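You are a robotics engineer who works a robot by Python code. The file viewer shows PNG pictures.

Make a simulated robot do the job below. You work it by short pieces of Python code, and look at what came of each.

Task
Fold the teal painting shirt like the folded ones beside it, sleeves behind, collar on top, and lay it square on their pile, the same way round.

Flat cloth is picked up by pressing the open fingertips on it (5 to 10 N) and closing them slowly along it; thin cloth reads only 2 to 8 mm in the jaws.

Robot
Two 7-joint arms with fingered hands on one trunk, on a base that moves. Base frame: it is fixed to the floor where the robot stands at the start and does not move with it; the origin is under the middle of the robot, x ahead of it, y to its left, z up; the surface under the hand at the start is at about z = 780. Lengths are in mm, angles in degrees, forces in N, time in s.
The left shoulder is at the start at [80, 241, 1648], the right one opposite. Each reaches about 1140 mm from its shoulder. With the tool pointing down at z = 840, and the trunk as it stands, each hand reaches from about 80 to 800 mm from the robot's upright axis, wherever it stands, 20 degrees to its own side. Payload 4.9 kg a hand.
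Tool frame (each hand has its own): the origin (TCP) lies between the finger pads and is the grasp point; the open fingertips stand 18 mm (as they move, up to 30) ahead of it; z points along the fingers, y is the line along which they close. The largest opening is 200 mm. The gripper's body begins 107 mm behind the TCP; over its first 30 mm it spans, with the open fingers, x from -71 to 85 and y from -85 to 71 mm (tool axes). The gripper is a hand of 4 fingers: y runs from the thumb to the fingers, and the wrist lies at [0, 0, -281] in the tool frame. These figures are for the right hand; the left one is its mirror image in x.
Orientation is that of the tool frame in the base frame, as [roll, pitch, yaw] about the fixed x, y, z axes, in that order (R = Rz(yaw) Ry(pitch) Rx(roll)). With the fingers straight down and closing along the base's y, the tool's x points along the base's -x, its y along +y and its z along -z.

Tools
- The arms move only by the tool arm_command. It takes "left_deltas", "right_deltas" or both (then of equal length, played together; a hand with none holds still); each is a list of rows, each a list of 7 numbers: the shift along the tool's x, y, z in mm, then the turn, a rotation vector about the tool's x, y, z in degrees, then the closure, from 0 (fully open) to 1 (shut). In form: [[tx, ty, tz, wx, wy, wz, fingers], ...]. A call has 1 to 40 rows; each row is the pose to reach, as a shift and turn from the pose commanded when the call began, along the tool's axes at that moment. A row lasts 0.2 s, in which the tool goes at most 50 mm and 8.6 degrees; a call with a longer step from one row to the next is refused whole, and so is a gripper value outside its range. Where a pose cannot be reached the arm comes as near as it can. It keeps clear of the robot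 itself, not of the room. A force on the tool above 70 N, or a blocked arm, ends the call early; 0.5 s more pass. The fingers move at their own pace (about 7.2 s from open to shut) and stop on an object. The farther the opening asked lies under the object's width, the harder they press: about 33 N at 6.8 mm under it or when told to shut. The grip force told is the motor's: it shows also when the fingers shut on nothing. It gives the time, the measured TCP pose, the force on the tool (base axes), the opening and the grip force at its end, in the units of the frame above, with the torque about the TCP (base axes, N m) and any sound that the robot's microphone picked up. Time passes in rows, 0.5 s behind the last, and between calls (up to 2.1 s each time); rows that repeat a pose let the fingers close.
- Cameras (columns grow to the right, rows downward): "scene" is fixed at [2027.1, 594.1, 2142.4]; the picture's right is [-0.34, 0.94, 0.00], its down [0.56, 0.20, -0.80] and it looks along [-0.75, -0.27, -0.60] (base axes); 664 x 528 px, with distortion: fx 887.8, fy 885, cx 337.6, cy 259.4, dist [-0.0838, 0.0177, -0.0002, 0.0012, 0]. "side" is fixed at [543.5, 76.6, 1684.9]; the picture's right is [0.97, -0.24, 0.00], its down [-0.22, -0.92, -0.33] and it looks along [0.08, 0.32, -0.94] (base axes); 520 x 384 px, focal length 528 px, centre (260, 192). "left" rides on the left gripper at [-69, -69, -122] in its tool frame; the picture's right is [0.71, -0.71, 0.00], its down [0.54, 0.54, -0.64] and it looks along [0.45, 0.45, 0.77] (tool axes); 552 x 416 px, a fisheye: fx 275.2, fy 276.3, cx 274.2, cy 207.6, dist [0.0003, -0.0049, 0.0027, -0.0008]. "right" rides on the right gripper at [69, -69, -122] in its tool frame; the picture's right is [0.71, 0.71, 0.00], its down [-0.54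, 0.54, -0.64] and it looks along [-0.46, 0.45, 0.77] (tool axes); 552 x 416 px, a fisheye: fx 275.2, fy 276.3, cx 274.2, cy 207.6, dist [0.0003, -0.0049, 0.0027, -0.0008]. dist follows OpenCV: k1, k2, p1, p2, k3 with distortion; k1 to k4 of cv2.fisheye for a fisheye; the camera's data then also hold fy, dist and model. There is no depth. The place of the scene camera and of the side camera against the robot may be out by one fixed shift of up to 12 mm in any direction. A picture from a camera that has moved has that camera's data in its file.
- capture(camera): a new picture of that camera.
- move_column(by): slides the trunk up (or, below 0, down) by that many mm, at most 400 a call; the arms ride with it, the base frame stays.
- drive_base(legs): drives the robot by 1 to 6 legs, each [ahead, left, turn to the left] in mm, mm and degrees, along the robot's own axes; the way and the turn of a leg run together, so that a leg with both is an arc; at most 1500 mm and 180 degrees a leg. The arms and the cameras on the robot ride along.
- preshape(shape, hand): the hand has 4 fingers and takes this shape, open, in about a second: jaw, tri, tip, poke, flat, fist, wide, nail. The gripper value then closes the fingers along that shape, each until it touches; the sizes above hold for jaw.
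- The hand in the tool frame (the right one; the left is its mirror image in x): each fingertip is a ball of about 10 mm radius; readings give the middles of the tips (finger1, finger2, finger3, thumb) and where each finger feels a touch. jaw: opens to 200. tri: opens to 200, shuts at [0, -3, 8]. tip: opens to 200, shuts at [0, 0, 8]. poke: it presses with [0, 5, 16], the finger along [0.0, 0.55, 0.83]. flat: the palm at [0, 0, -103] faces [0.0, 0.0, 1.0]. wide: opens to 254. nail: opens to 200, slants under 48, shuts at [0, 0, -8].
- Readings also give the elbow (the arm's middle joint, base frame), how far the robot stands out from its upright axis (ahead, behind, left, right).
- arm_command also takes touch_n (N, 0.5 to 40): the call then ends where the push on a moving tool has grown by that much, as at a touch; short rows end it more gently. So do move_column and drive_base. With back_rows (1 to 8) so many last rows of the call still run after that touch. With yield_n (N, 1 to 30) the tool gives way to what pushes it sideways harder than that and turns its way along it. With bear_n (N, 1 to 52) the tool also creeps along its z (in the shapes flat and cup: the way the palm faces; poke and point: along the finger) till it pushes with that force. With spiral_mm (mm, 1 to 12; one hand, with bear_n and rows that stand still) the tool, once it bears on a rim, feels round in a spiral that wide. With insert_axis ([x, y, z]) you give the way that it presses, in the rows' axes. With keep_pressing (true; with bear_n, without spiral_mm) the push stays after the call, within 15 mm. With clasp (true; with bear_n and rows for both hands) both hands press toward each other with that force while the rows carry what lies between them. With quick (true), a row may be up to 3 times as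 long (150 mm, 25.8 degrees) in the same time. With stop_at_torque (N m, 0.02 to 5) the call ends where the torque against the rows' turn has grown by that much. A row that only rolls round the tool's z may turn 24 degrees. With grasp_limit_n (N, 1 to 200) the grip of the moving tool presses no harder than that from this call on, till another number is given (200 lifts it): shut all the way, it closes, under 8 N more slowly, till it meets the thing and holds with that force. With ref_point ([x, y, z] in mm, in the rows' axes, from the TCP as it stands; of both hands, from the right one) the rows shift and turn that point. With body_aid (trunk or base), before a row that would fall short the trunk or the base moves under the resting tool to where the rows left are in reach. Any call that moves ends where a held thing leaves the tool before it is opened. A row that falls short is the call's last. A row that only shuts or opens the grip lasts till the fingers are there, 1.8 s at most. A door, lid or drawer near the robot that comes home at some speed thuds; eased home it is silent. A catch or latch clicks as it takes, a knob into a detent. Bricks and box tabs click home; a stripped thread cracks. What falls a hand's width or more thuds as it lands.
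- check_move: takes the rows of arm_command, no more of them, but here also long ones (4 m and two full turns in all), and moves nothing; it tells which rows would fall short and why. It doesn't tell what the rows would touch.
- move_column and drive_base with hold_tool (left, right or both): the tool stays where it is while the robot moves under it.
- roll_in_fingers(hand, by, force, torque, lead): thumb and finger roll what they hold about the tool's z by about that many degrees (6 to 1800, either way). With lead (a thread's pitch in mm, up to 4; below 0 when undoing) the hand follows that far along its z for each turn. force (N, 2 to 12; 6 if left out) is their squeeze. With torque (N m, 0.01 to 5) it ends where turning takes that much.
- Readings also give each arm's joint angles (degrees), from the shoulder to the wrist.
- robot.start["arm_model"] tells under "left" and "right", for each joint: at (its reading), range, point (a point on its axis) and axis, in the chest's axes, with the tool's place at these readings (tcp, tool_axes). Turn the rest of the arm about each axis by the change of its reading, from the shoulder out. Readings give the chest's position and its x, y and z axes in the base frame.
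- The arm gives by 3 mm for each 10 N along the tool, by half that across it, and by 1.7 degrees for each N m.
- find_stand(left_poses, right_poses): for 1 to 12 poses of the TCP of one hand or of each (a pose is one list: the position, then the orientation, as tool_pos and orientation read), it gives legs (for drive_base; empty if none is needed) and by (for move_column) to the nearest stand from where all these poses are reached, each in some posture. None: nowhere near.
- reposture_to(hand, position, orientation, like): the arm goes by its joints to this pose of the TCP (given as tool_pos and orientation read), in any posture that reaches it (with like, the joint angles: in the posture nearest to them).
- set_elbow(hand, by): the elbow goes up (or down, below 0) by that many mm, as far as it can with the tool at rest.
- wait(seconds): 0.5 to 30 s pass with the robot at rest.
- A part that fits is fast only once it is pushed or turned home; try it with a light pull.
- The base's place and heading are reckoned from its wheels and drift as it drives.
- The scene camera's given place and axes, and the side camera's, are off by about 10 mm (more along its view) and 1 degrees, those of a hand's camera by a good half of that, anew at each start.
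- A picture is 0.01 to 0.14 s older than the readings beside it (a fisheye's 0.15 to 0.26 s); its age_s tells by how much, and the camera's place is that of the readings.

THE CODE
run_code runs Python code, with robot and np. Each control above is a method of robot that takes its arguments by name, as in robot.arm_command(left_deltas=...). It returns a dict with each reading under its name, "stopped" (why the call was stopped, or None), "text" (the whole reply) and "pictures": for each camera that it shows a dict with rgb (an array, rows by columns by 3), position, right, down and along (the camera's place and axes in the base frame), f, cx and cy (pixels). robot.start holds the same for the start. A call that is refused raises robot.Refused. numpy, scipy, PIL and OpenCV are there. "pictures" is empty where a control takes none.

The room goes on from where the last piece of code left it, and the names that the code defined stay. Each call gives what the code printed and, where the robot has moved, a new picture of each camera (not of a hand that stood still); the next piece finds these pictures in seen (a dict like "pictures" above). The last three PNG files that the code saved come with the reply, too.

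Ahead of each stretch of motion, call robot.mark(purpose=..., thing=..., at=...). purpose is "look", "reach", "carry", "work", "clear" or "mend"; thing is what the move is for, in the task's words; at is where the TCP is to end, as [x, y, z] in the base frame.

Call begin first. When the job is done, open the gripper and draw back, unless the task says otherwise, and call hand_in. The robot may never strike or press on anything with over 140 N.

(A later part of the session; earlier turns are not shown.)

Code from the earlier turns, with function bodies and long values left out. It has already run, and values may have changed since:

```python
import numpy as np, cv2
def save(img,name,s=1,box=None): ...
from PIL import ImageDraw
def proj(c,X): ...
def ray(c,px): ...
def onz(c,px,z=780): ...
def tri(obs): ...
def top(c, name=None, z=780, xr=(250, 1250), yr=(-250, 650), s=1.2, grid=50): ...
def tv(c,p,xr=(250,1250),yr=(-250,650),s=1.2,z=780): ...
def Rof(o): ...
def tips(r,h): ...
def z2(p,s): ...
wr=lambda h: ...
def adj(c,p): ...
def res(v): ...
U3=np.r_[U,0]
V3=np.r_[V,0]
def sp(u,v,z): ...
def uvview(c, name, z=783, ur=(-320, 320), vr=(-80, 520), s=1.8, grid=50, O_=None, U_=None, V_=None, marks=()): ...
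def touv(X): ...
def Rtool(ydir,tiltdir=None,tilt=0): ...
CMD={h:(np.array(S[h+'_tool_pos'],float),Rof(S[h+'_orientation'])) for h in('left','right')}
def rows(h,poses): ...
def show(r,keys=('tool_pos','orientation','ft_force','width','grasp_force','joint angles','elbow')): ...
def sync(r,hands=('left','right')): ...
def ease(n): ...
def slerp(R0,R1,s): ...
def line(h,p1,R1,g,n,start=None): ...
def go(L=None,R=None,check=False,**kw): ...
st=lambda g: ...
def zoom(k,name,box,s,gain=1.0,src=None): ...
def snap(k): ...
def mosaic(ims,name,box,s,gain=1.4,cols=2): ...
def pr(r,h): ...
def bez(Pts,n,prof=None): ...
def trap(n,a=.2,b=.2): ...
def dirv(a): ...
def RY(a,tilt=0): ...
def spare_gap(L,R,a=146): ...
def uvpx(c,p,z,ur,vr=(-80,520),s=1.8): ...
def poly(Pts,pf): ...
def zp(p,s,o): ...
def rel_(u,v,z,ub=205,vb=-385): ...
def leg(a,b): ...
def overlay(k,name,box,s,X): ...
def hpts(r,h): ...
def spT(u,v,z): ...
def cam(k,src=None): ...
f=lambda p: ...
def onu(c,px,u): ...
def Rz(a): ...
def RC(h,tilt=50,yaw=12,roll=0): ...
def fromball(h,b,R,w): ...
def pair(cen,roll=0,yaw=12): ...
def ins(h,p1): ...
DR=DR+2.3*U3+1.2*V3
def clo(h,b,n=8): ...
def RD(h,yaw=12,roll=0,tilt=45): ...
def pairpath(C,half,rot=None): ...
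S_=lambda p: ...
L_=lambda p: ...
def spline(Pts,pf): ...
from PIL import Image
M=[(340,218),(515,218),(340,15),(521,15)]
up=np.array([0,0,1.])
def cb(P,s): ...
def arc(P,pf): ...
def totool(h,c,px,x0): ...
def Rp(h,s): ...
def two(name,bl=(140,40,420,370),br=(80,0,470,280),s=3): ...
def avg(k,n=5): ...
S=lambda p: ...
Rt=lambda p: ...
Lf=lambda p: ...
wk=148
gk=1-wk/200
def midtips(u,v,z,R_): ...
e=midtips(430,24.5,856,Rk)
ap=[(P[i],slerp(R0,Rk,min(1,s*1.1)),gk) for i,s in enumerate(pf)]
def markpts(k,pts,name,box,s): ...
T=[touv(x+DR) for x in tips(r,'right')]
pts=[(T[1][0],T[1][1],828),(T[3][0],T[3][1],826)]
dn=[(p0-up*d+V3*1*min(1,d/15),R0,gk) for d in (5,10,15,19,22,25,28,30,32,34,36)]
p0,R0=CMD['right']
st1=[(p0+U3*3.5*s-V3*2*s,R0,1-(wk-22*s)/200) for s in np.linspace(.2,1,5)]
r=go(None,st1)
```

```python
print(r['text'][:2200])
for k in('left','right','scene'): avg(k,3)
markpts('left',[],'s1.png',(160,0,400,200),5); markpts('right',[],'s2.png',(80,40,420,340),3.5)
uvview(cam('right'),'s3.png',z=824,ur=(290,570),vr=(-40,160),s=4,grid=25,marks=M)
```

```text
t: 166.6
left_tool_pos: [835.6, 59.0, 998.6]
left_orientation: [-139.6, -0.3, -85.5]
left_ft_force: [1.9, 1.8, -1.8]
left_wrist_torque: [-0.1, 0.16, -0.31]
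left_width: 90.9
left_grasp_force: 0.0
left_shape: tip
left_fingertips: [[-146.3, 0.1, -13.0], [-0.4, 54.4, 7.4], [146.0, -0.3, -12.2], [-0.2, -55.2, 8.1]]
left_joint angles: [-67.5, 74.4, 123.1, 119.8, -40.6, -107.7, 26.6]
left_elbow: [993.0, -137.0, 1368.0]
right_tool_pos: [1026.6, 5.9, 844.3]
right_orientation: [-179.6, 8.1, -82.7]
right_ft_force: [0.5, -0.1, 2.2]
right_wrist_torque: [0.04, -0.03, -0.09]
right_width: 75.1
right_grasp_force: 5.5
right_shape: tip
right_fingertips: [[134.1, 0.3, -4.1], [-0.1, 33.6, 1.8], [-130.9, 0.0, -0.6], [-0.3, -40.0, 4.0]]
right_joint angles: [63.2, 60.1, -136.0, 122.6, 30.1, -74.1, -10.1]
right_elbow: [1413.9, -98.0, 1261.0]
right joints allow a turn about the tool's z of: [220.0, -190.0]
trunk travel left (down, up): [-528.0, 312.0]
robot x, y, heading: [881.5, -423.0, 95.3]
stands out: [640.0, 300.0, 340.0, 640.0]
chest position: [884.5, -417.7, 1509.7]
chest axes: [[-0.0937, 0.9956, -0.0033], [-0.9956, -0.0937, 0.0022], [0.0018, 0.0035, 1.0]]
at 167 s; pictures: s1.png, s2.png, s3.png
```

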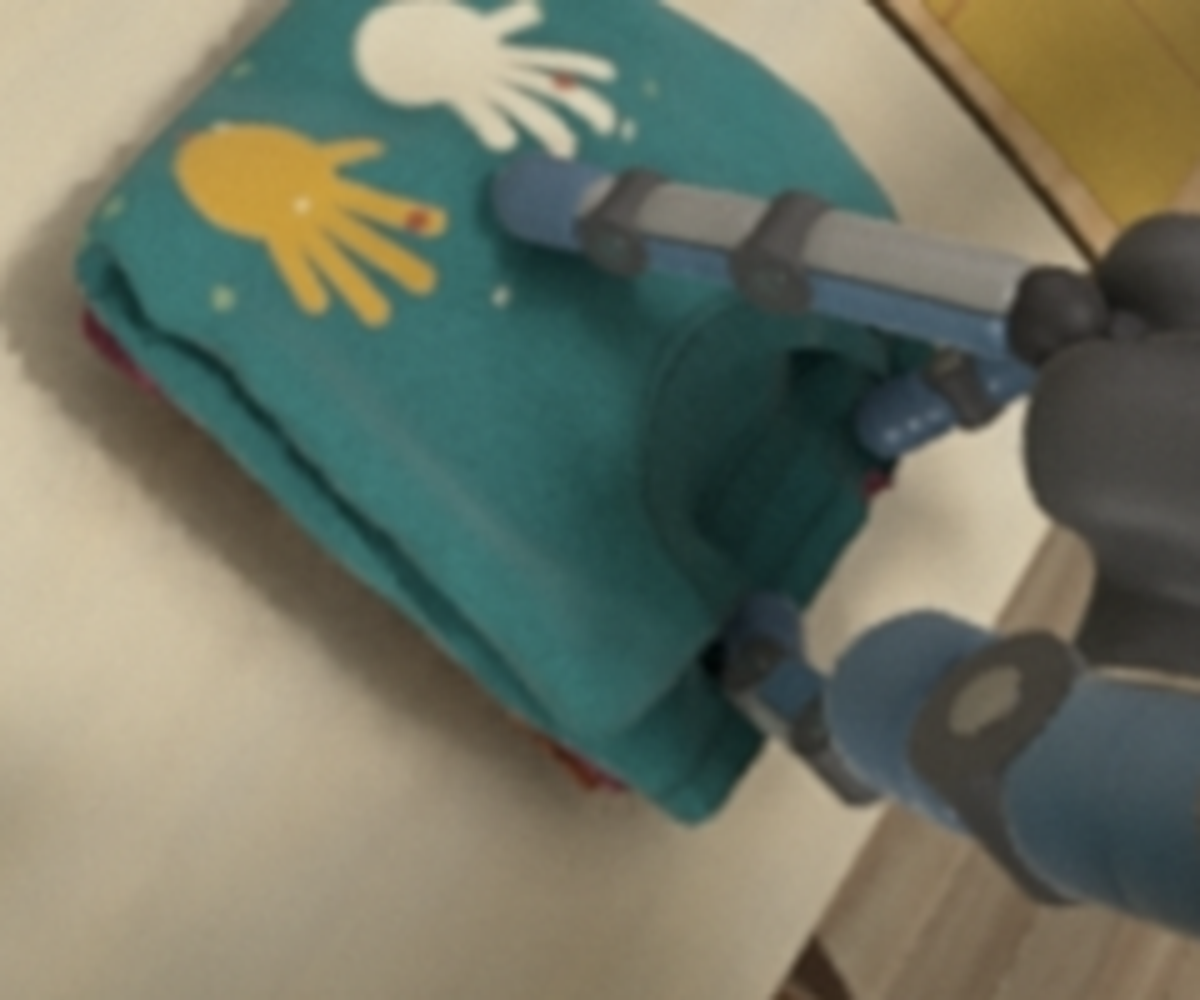

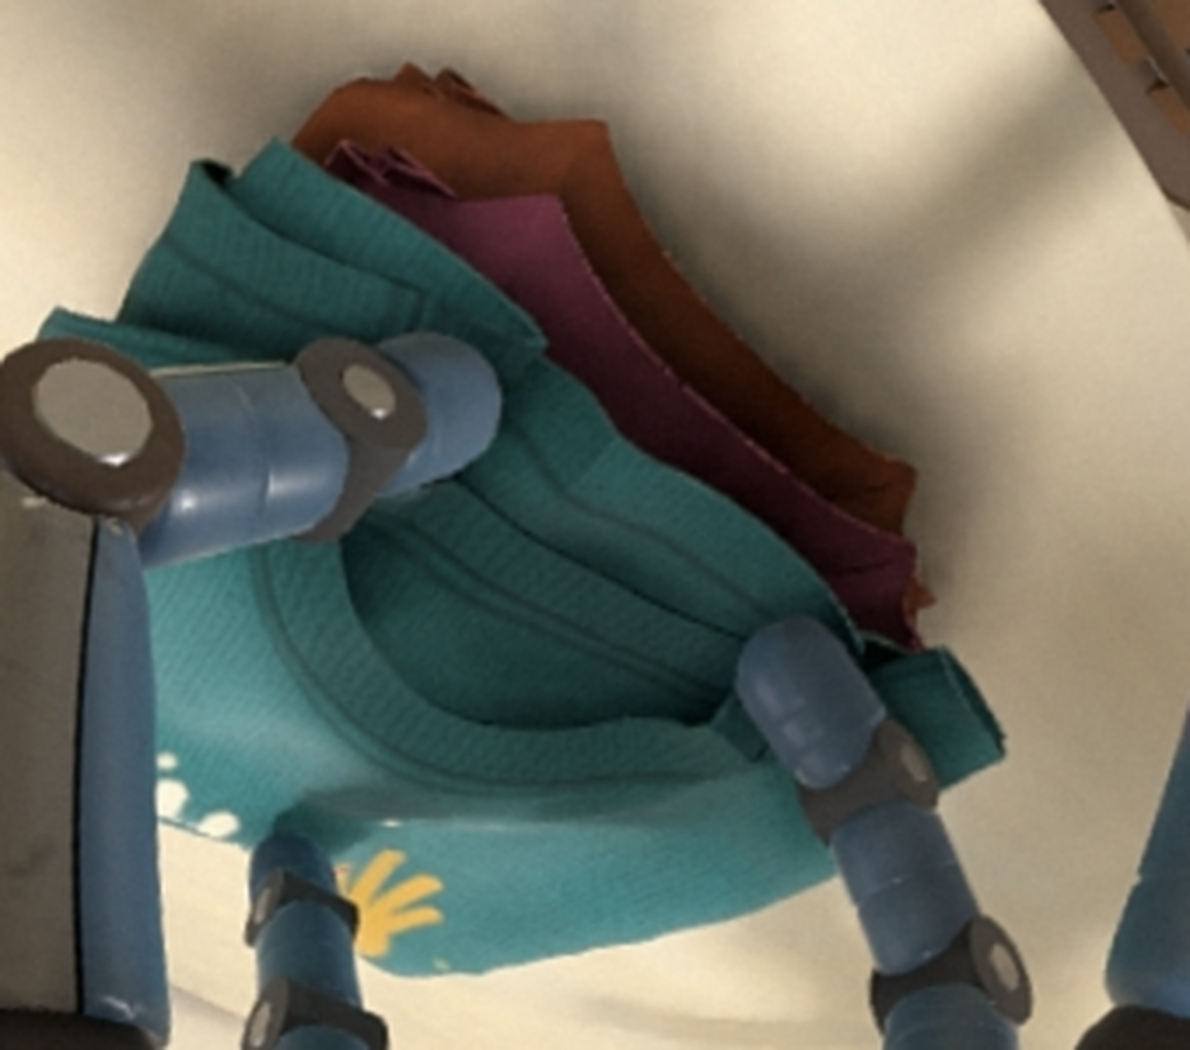

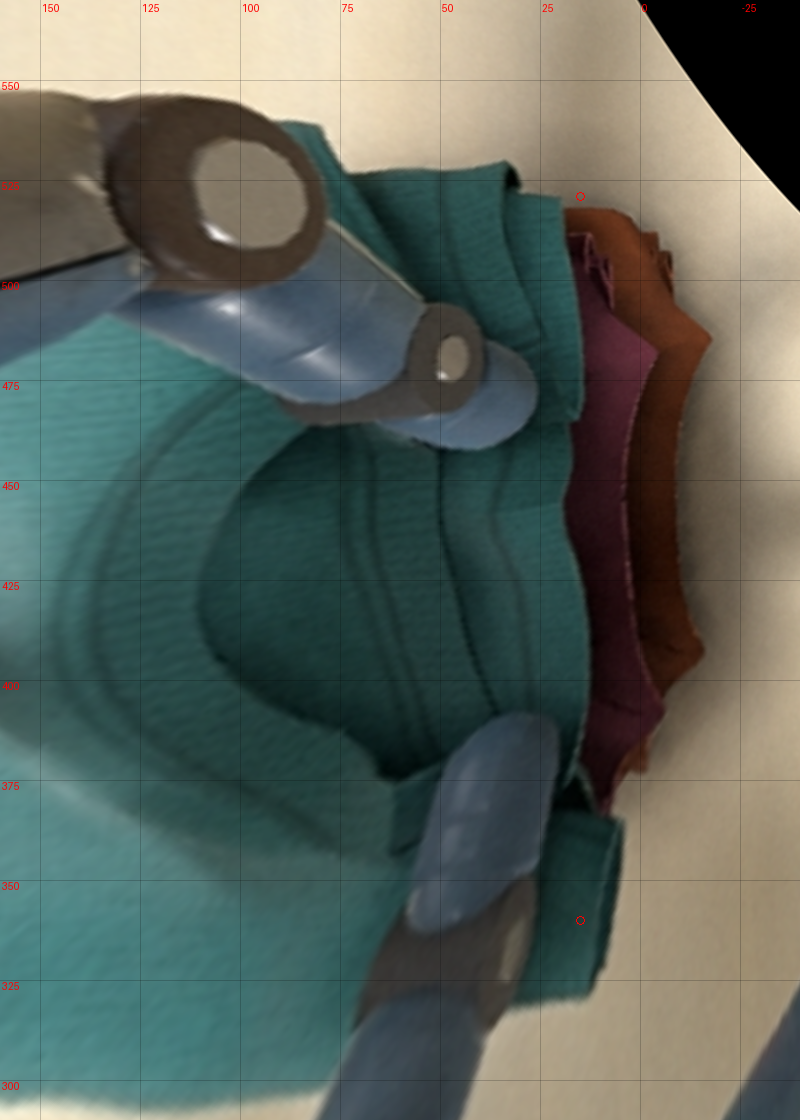

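```python
p0,R0=CMD['right']
gg=1-130/200
lf=[(p0+up*z-V3*y,R0,g_) for z,y,g_ in((7,0,1-126/200),(20,4,gg),(36,10,gg),(50,17,gg),(57,20,gg))]
robot.mark(purpose='clear',thing='teal painting shirt',at=[float(x) for x in lf[-1][0]])
r=go(None,lf); pr(r,'right')
for k in('left','right','scene'): avg(k,3)
markpts('left',[],'s1.png',(160,0,400,200),5); markpts('right',[],'s2.png',(80,40,420,340),3.5)
zoom('scene','s3.png',(185,385,360,528),7)
```

```text
168.6 None tool_pos=[1028.2, -13.6, 901.4] ft_force=[0.6, 0.3, 0.4] width=129.1 grasp_force=0.1 fingertips=[[146.9, 0.7, -13.1], [-0.1, 74.6, 8.0], [-146.7, 0.0, -12.7], [0.2, -73.3, 7.5]] touch=None
at 169 s; pictures: scene, right, side, s1.png, s2.png, s3.png
```

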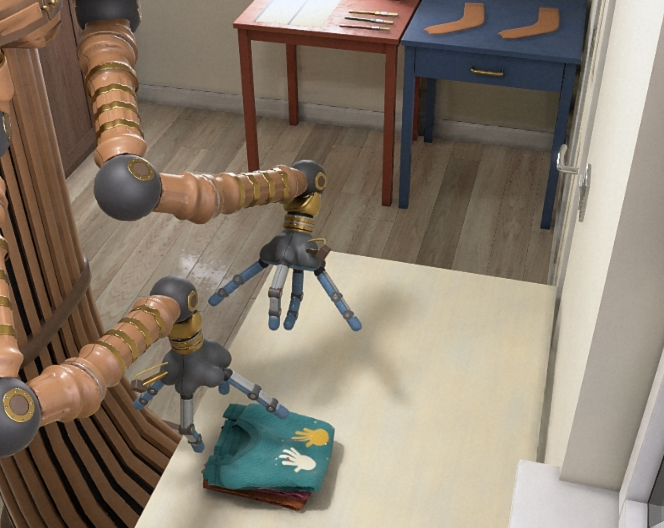

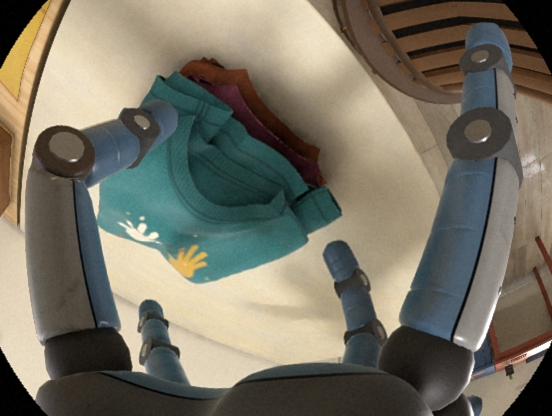

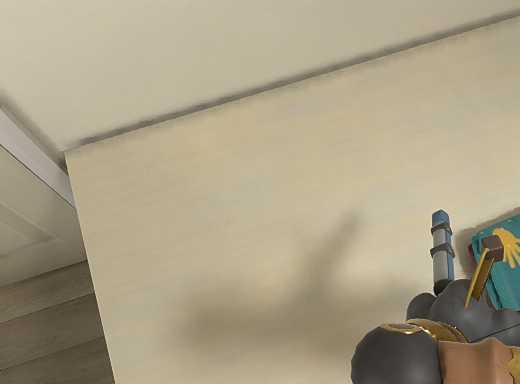

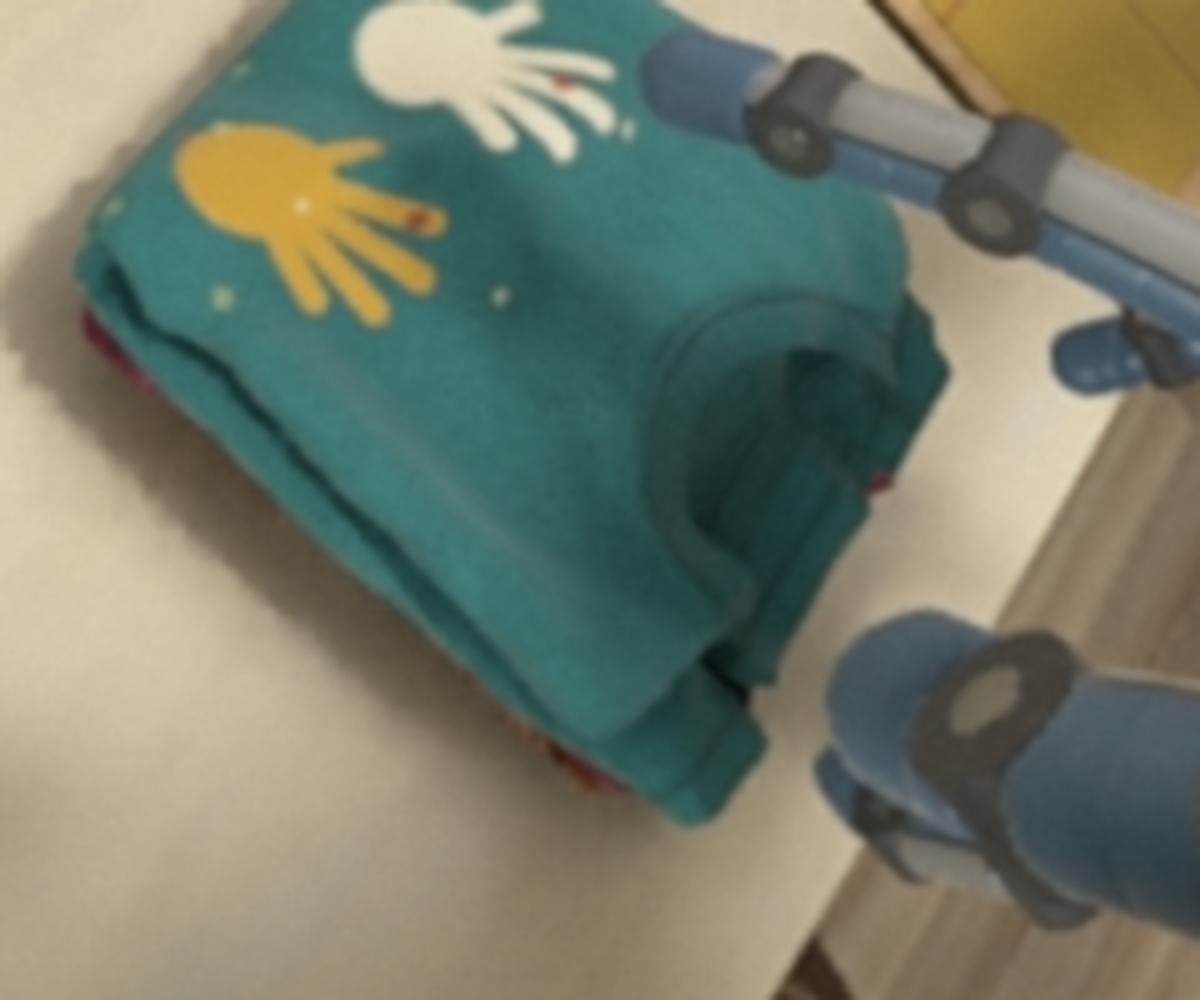

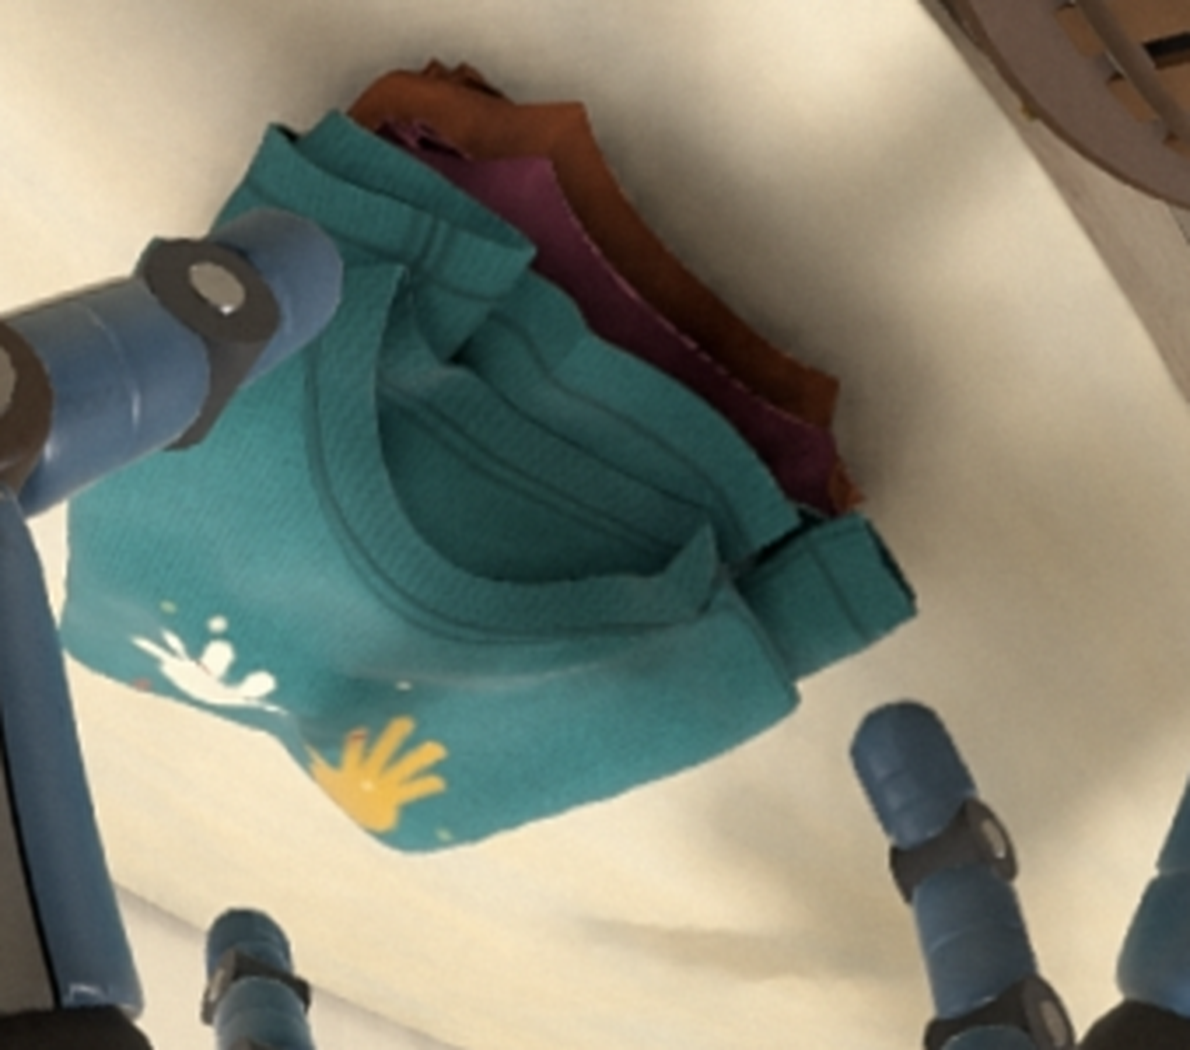

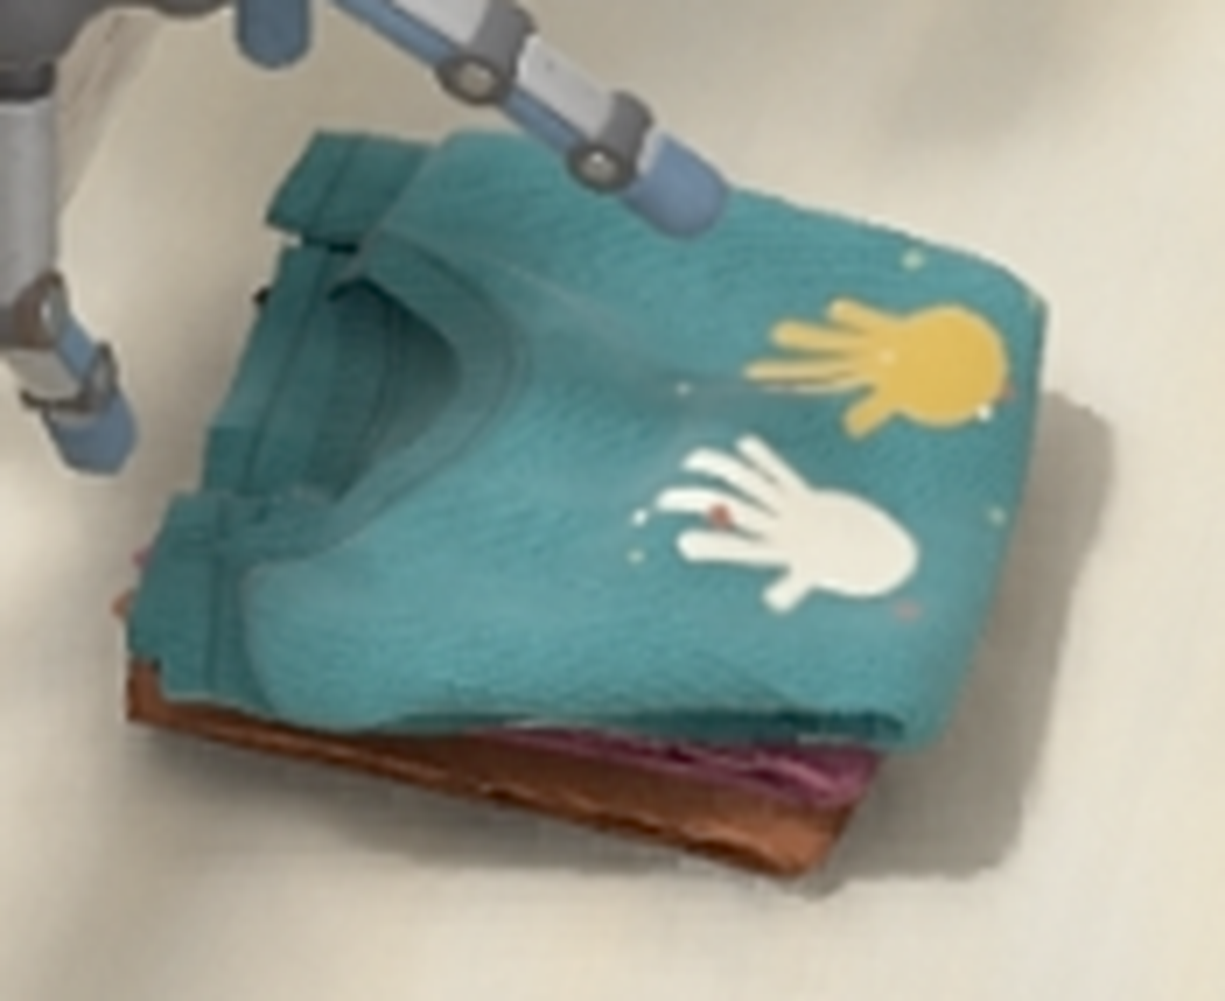

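```python
fin2={k:cam(k) for k in('scene','left','right')}
S=lambda p:zp(p,7,(185,385)); Rt=lambda p:zp(p,3.5,(80,40)); Lf=lambda p:zp(p,5,(160,0))
F={'hem near tip':[('scene',S((268,220))),('left',Lf((766,742))),('right',Rt((866,516)))],
'hem near outer':[('scene',S((318,133))),('left',Lf((695,824))),('right',Rt((915,608)))],
'hem far outer':[('scene',S((162,695))),('right',Rt((275,126)))],
'hem far outer low':[('scene',S((130,655))),('right',Rt((338,111)))],
'collar near tip':[('scene',S((330,290))),('right',Rt((708,522)))],
'collar far tip':[('left',Lf((895,385))),('right',Rt((403,265)))],
'collar front':[('scene',S((455,365))),('left',Lf((688,470))),('right',Rt((465,565)))],
'shoulder near':[('scene',S((455,133))),('left',Lf((600,735))),('right',Rt((798,700)))],
'shoulder far':[('scene',S((300,722))),('right',Rt((155,240)))],
'white dot':[('scene',S((683,388))),('left',Lf((500,295))),('right',Rt((404,685)))],
'green by white':[('scene',S((635,555))),('left',Lf((651,88))),('right',Rt((168,607)))],
'green near':[('scene',S((912,258))),('left',Lf((222,297))),('right',Rt((445,835)))],
}
for k,v in F.items():
    X,e=tri([(fin2[c],p) for c,p in v]); print(k,np.round(touv(X)),e)
uvview(fin2['scene'],'s1.png',z=836,ur=(280,580),vr=(-60,280),s=3,grid=25,marks=M)
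uvview(fin2['left'],'s2.png',z=832,ur=(280,580),vr=(-60,280),s=3,grid=25,marks=M)
```

```text
hem near tip [370.  -0. 832.] [array([ 0.9, -0.6]), array([0.8, 0.7]), array([-1.1, -2.1])]
hem near outer [338.   5. 835.] [array([ 1.7, -0.3]), array([1.7, 0.5]), array([ 0.4, -2.1])]
hem far outer [532.  31. 827.] [array([ 1.1, -0.8]), array([-0.2, -3.1])]
hem far outer low [523.  18. 828.] [array([ 1. , -0.6]), array([-0.1, -2.8])]
collar near tip [396.  27. 839.] [array([ 0.3, -0.7]), array([-0.6, -1.7])]
collar far tip [487.  32. 835.] [array([ 0. , -0.5]), array([ 1. , -0.1])]
collar front [418.  74. 843.] [array([1. , 0.1]), array([ 2.1, -8.2]), array([13.5, -1.1])]
shoulder near [335.  46. 844.] [array([ 1.5, -0.6]), array([ 1.6, -0.1]), array([ 0.7, -2.1])]
shoulder far [538.  71. 835.] [array([ 0.4, -0.3]), array([-0.1, -1.1])]
white dot [407. 136. 843.] [array([ 1., -1.]), array([ 1.1, -1.3]), array([ 1.3, -2.4])]
green by white [479. 147. 860.] [array([ 1.2, -1. ]), array([ 1.4, -1.5]), array([ 2., -3.])]
green near [353. 185. 852.] [array([ 0.7, -1.1]), array([ 0.9, -1.7]), array([ 1. , -1.9])]
at 169 s; pictures: s1.png, s2.png
```

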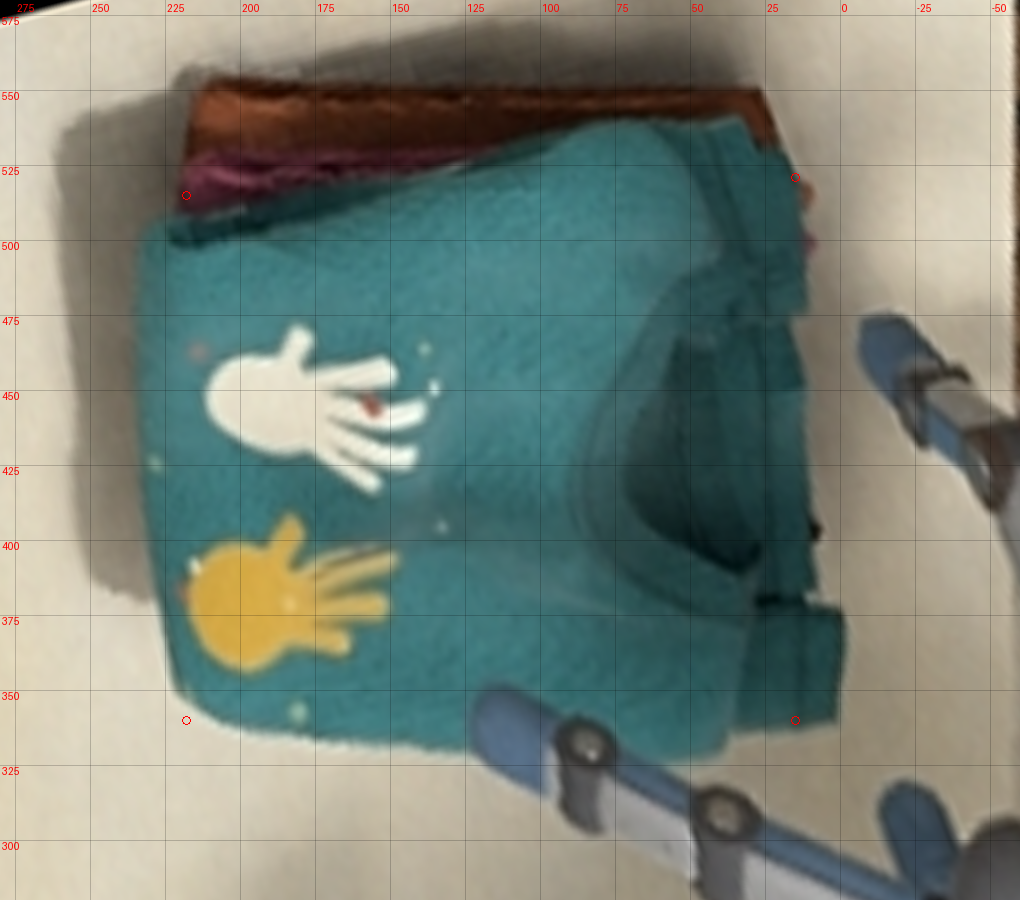

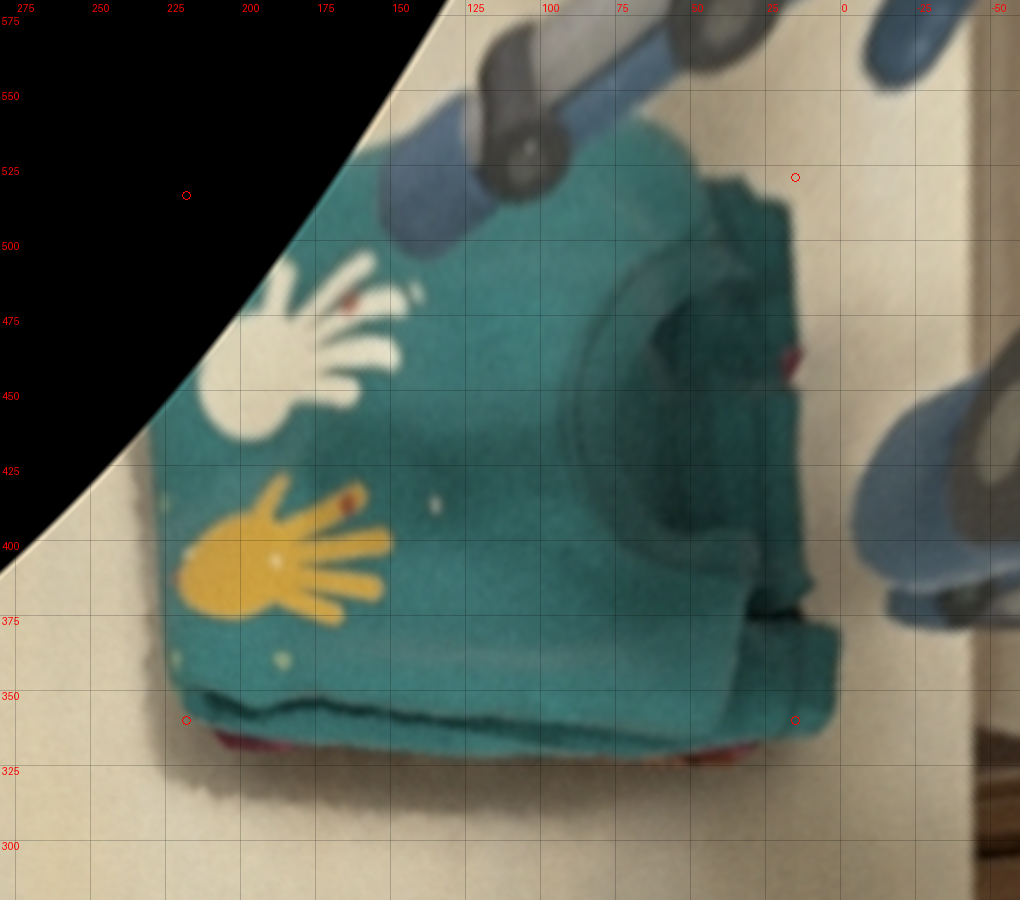

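```python
p0,R0=CMD['right']
e=spT(560,-50,1030); n=11; pf=trap(n,.25,.35)
P=arc([p0,p0+up*50,e-U3*60-up*10,e],pf)
R1=RD('right',yaw=-3,roll=-4,tilt=18)
bk=[(P[i],slerp(R0,R1,s),0.0) for i,s in enumerate(pf)]
t=go(None,bk,check=True)
if t.startswith('every'):
    robot.mark(purpose='clear',thing='teal painting shirt',at=[float(x) for x in e])
    r=go(None,bk); show(r)
    for h in('left','right'): print(h,np.round([touv(x+DR) for x in tips(r,h)]))
    for k in('scene','left'): avg(k,3)
    zoom('scene','s1.png',(185,385,360,528),7)
    a=np.asarray(robot.start['pictures']['scene']['rgb']); b=np.asarray(seen['scene']['rgb'])
    Image.fromarray(np.hstack([a,b])).save('s2.png')
```

```text
every row is in reach
right fingertips at the last pose, as now bent (base frame): [[1182.0, -202.0, 1033.0], [1087.0, -67.0, 1045.0], [1145.0, 87.0, 1053.0], [1226.0, -46.0, 1000.0]]
t 171.1 stopped None
left tool_pos: [835.5, 58.9, 998.6] | orientation: [-139.6, -0.3, -85.5] | ft_force: [1.7, 1.5, -1.6] | width: 90.9 | grasp_force: 0.0 | joint angles: [-67.3, 74.3, 123.1, 119.6, -40.6, -107.8, 26.6] | elbow: [993.0, -136.0, 1367.0]
right tool_pos: [1159.1, -57.1, 1030.8] | orientation: [162.4, 4.0, -82.7] | ft_force: [0.5, -1.0, 0.0] | width: 198.9 | grasp_force: 0.1 | joint angles: [91.4, 90.9, -131.2, 143.1, 63.3, -49.3, -37.8] | elbow: [1558.0, -258.0, 1490.0]
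left [[ 237.  236. 1008.]
 [ 209.   90.  958.]
 [ 238.  -56. 1009.]
 [ 293.   90. 1028.]]
right [[ 570. -197. 1033.]
 [ 452.  -58. 1056.]
 [ 556.   95. 1053.]
 [ 661.  -42.  991.]]
at 171 s; pictures: scene, right, side, s1.png, s2.png
```

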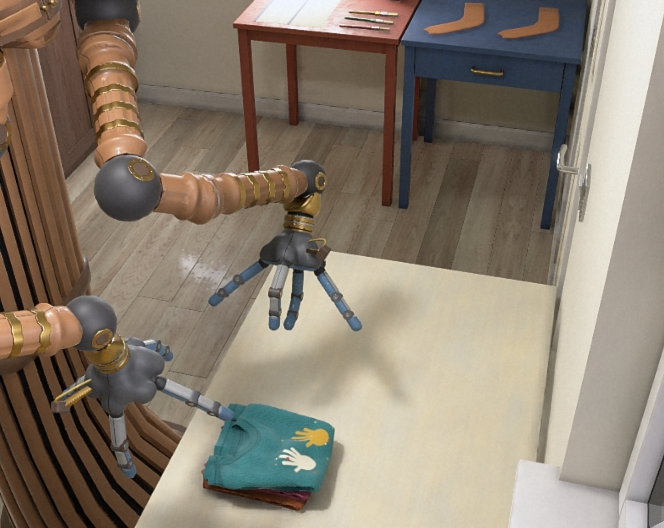

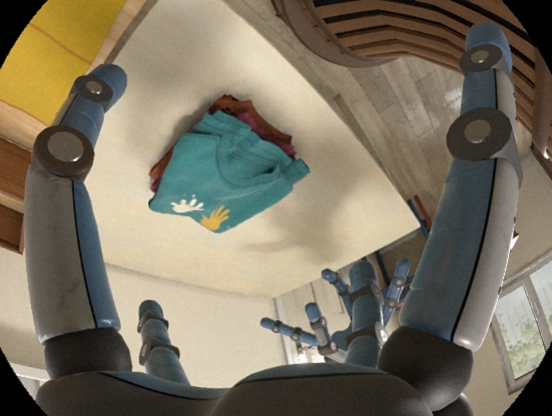

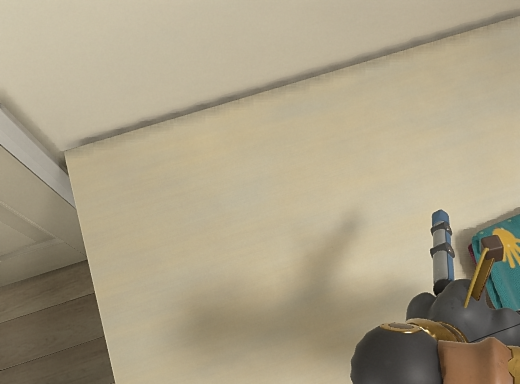

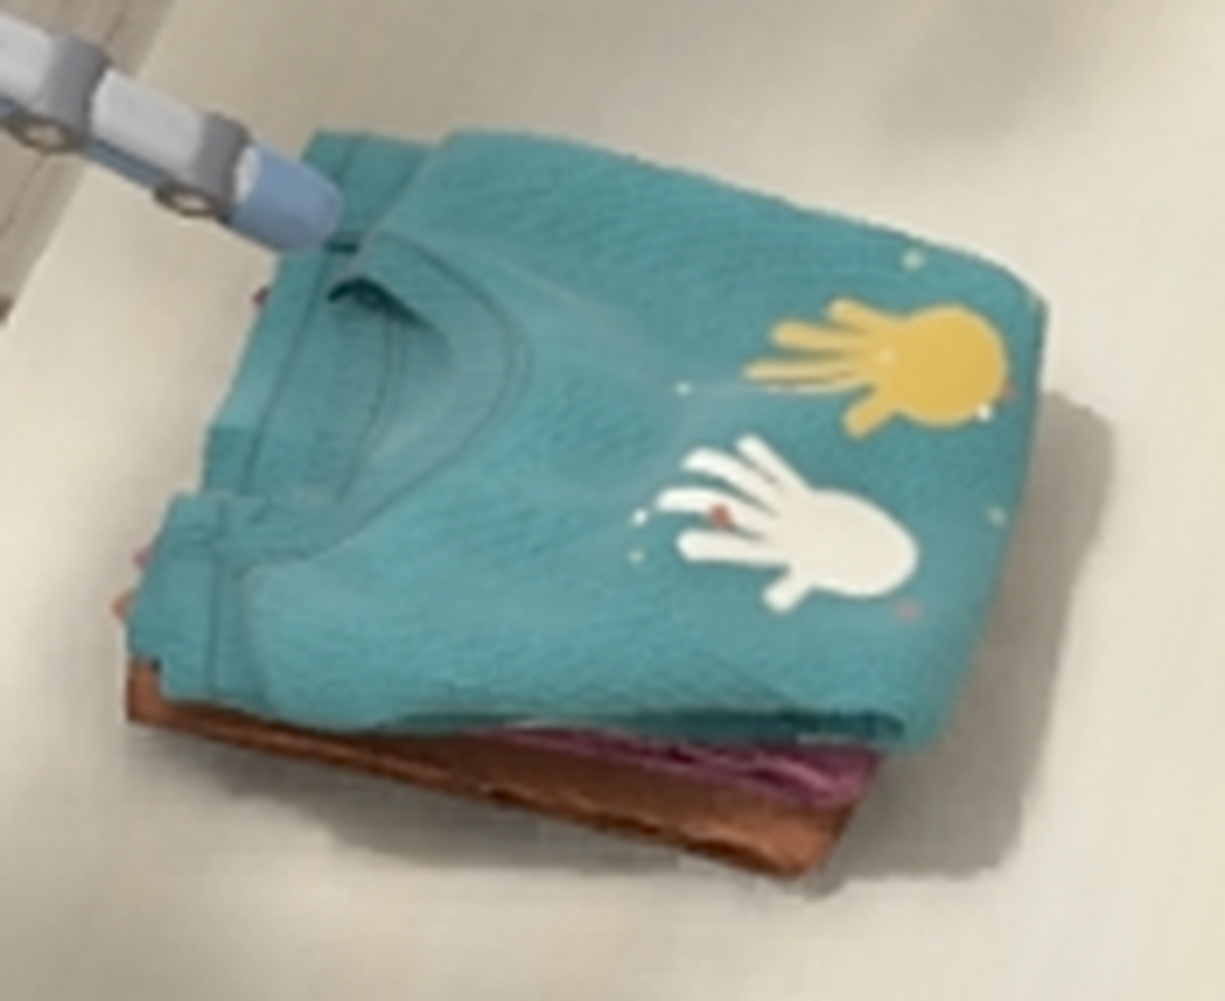

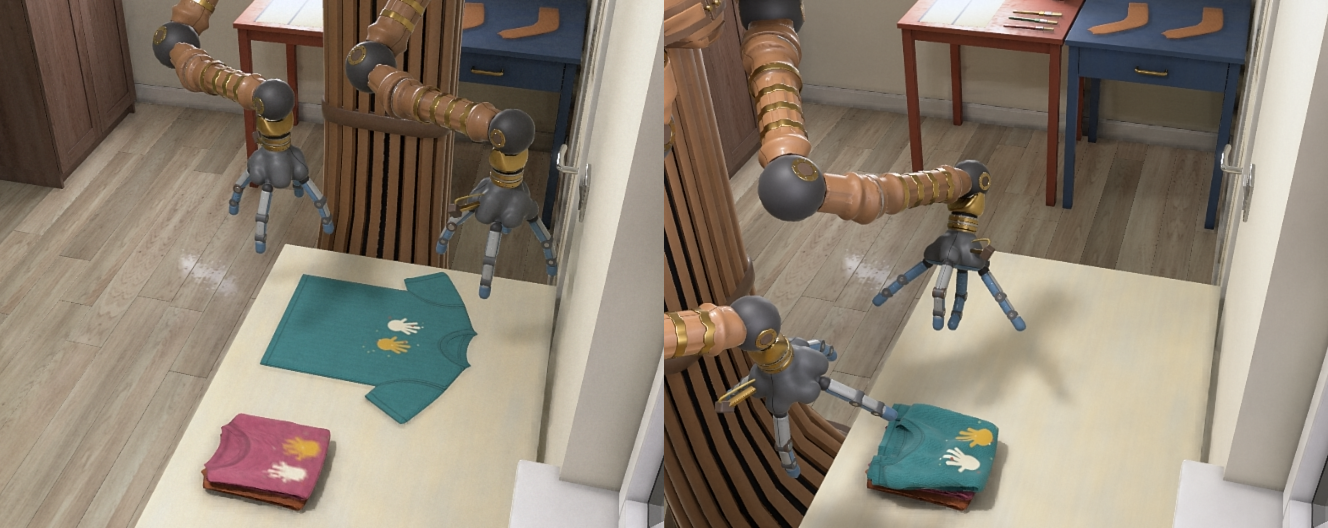

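Request:
hand_in()

```text
Handed in.
```

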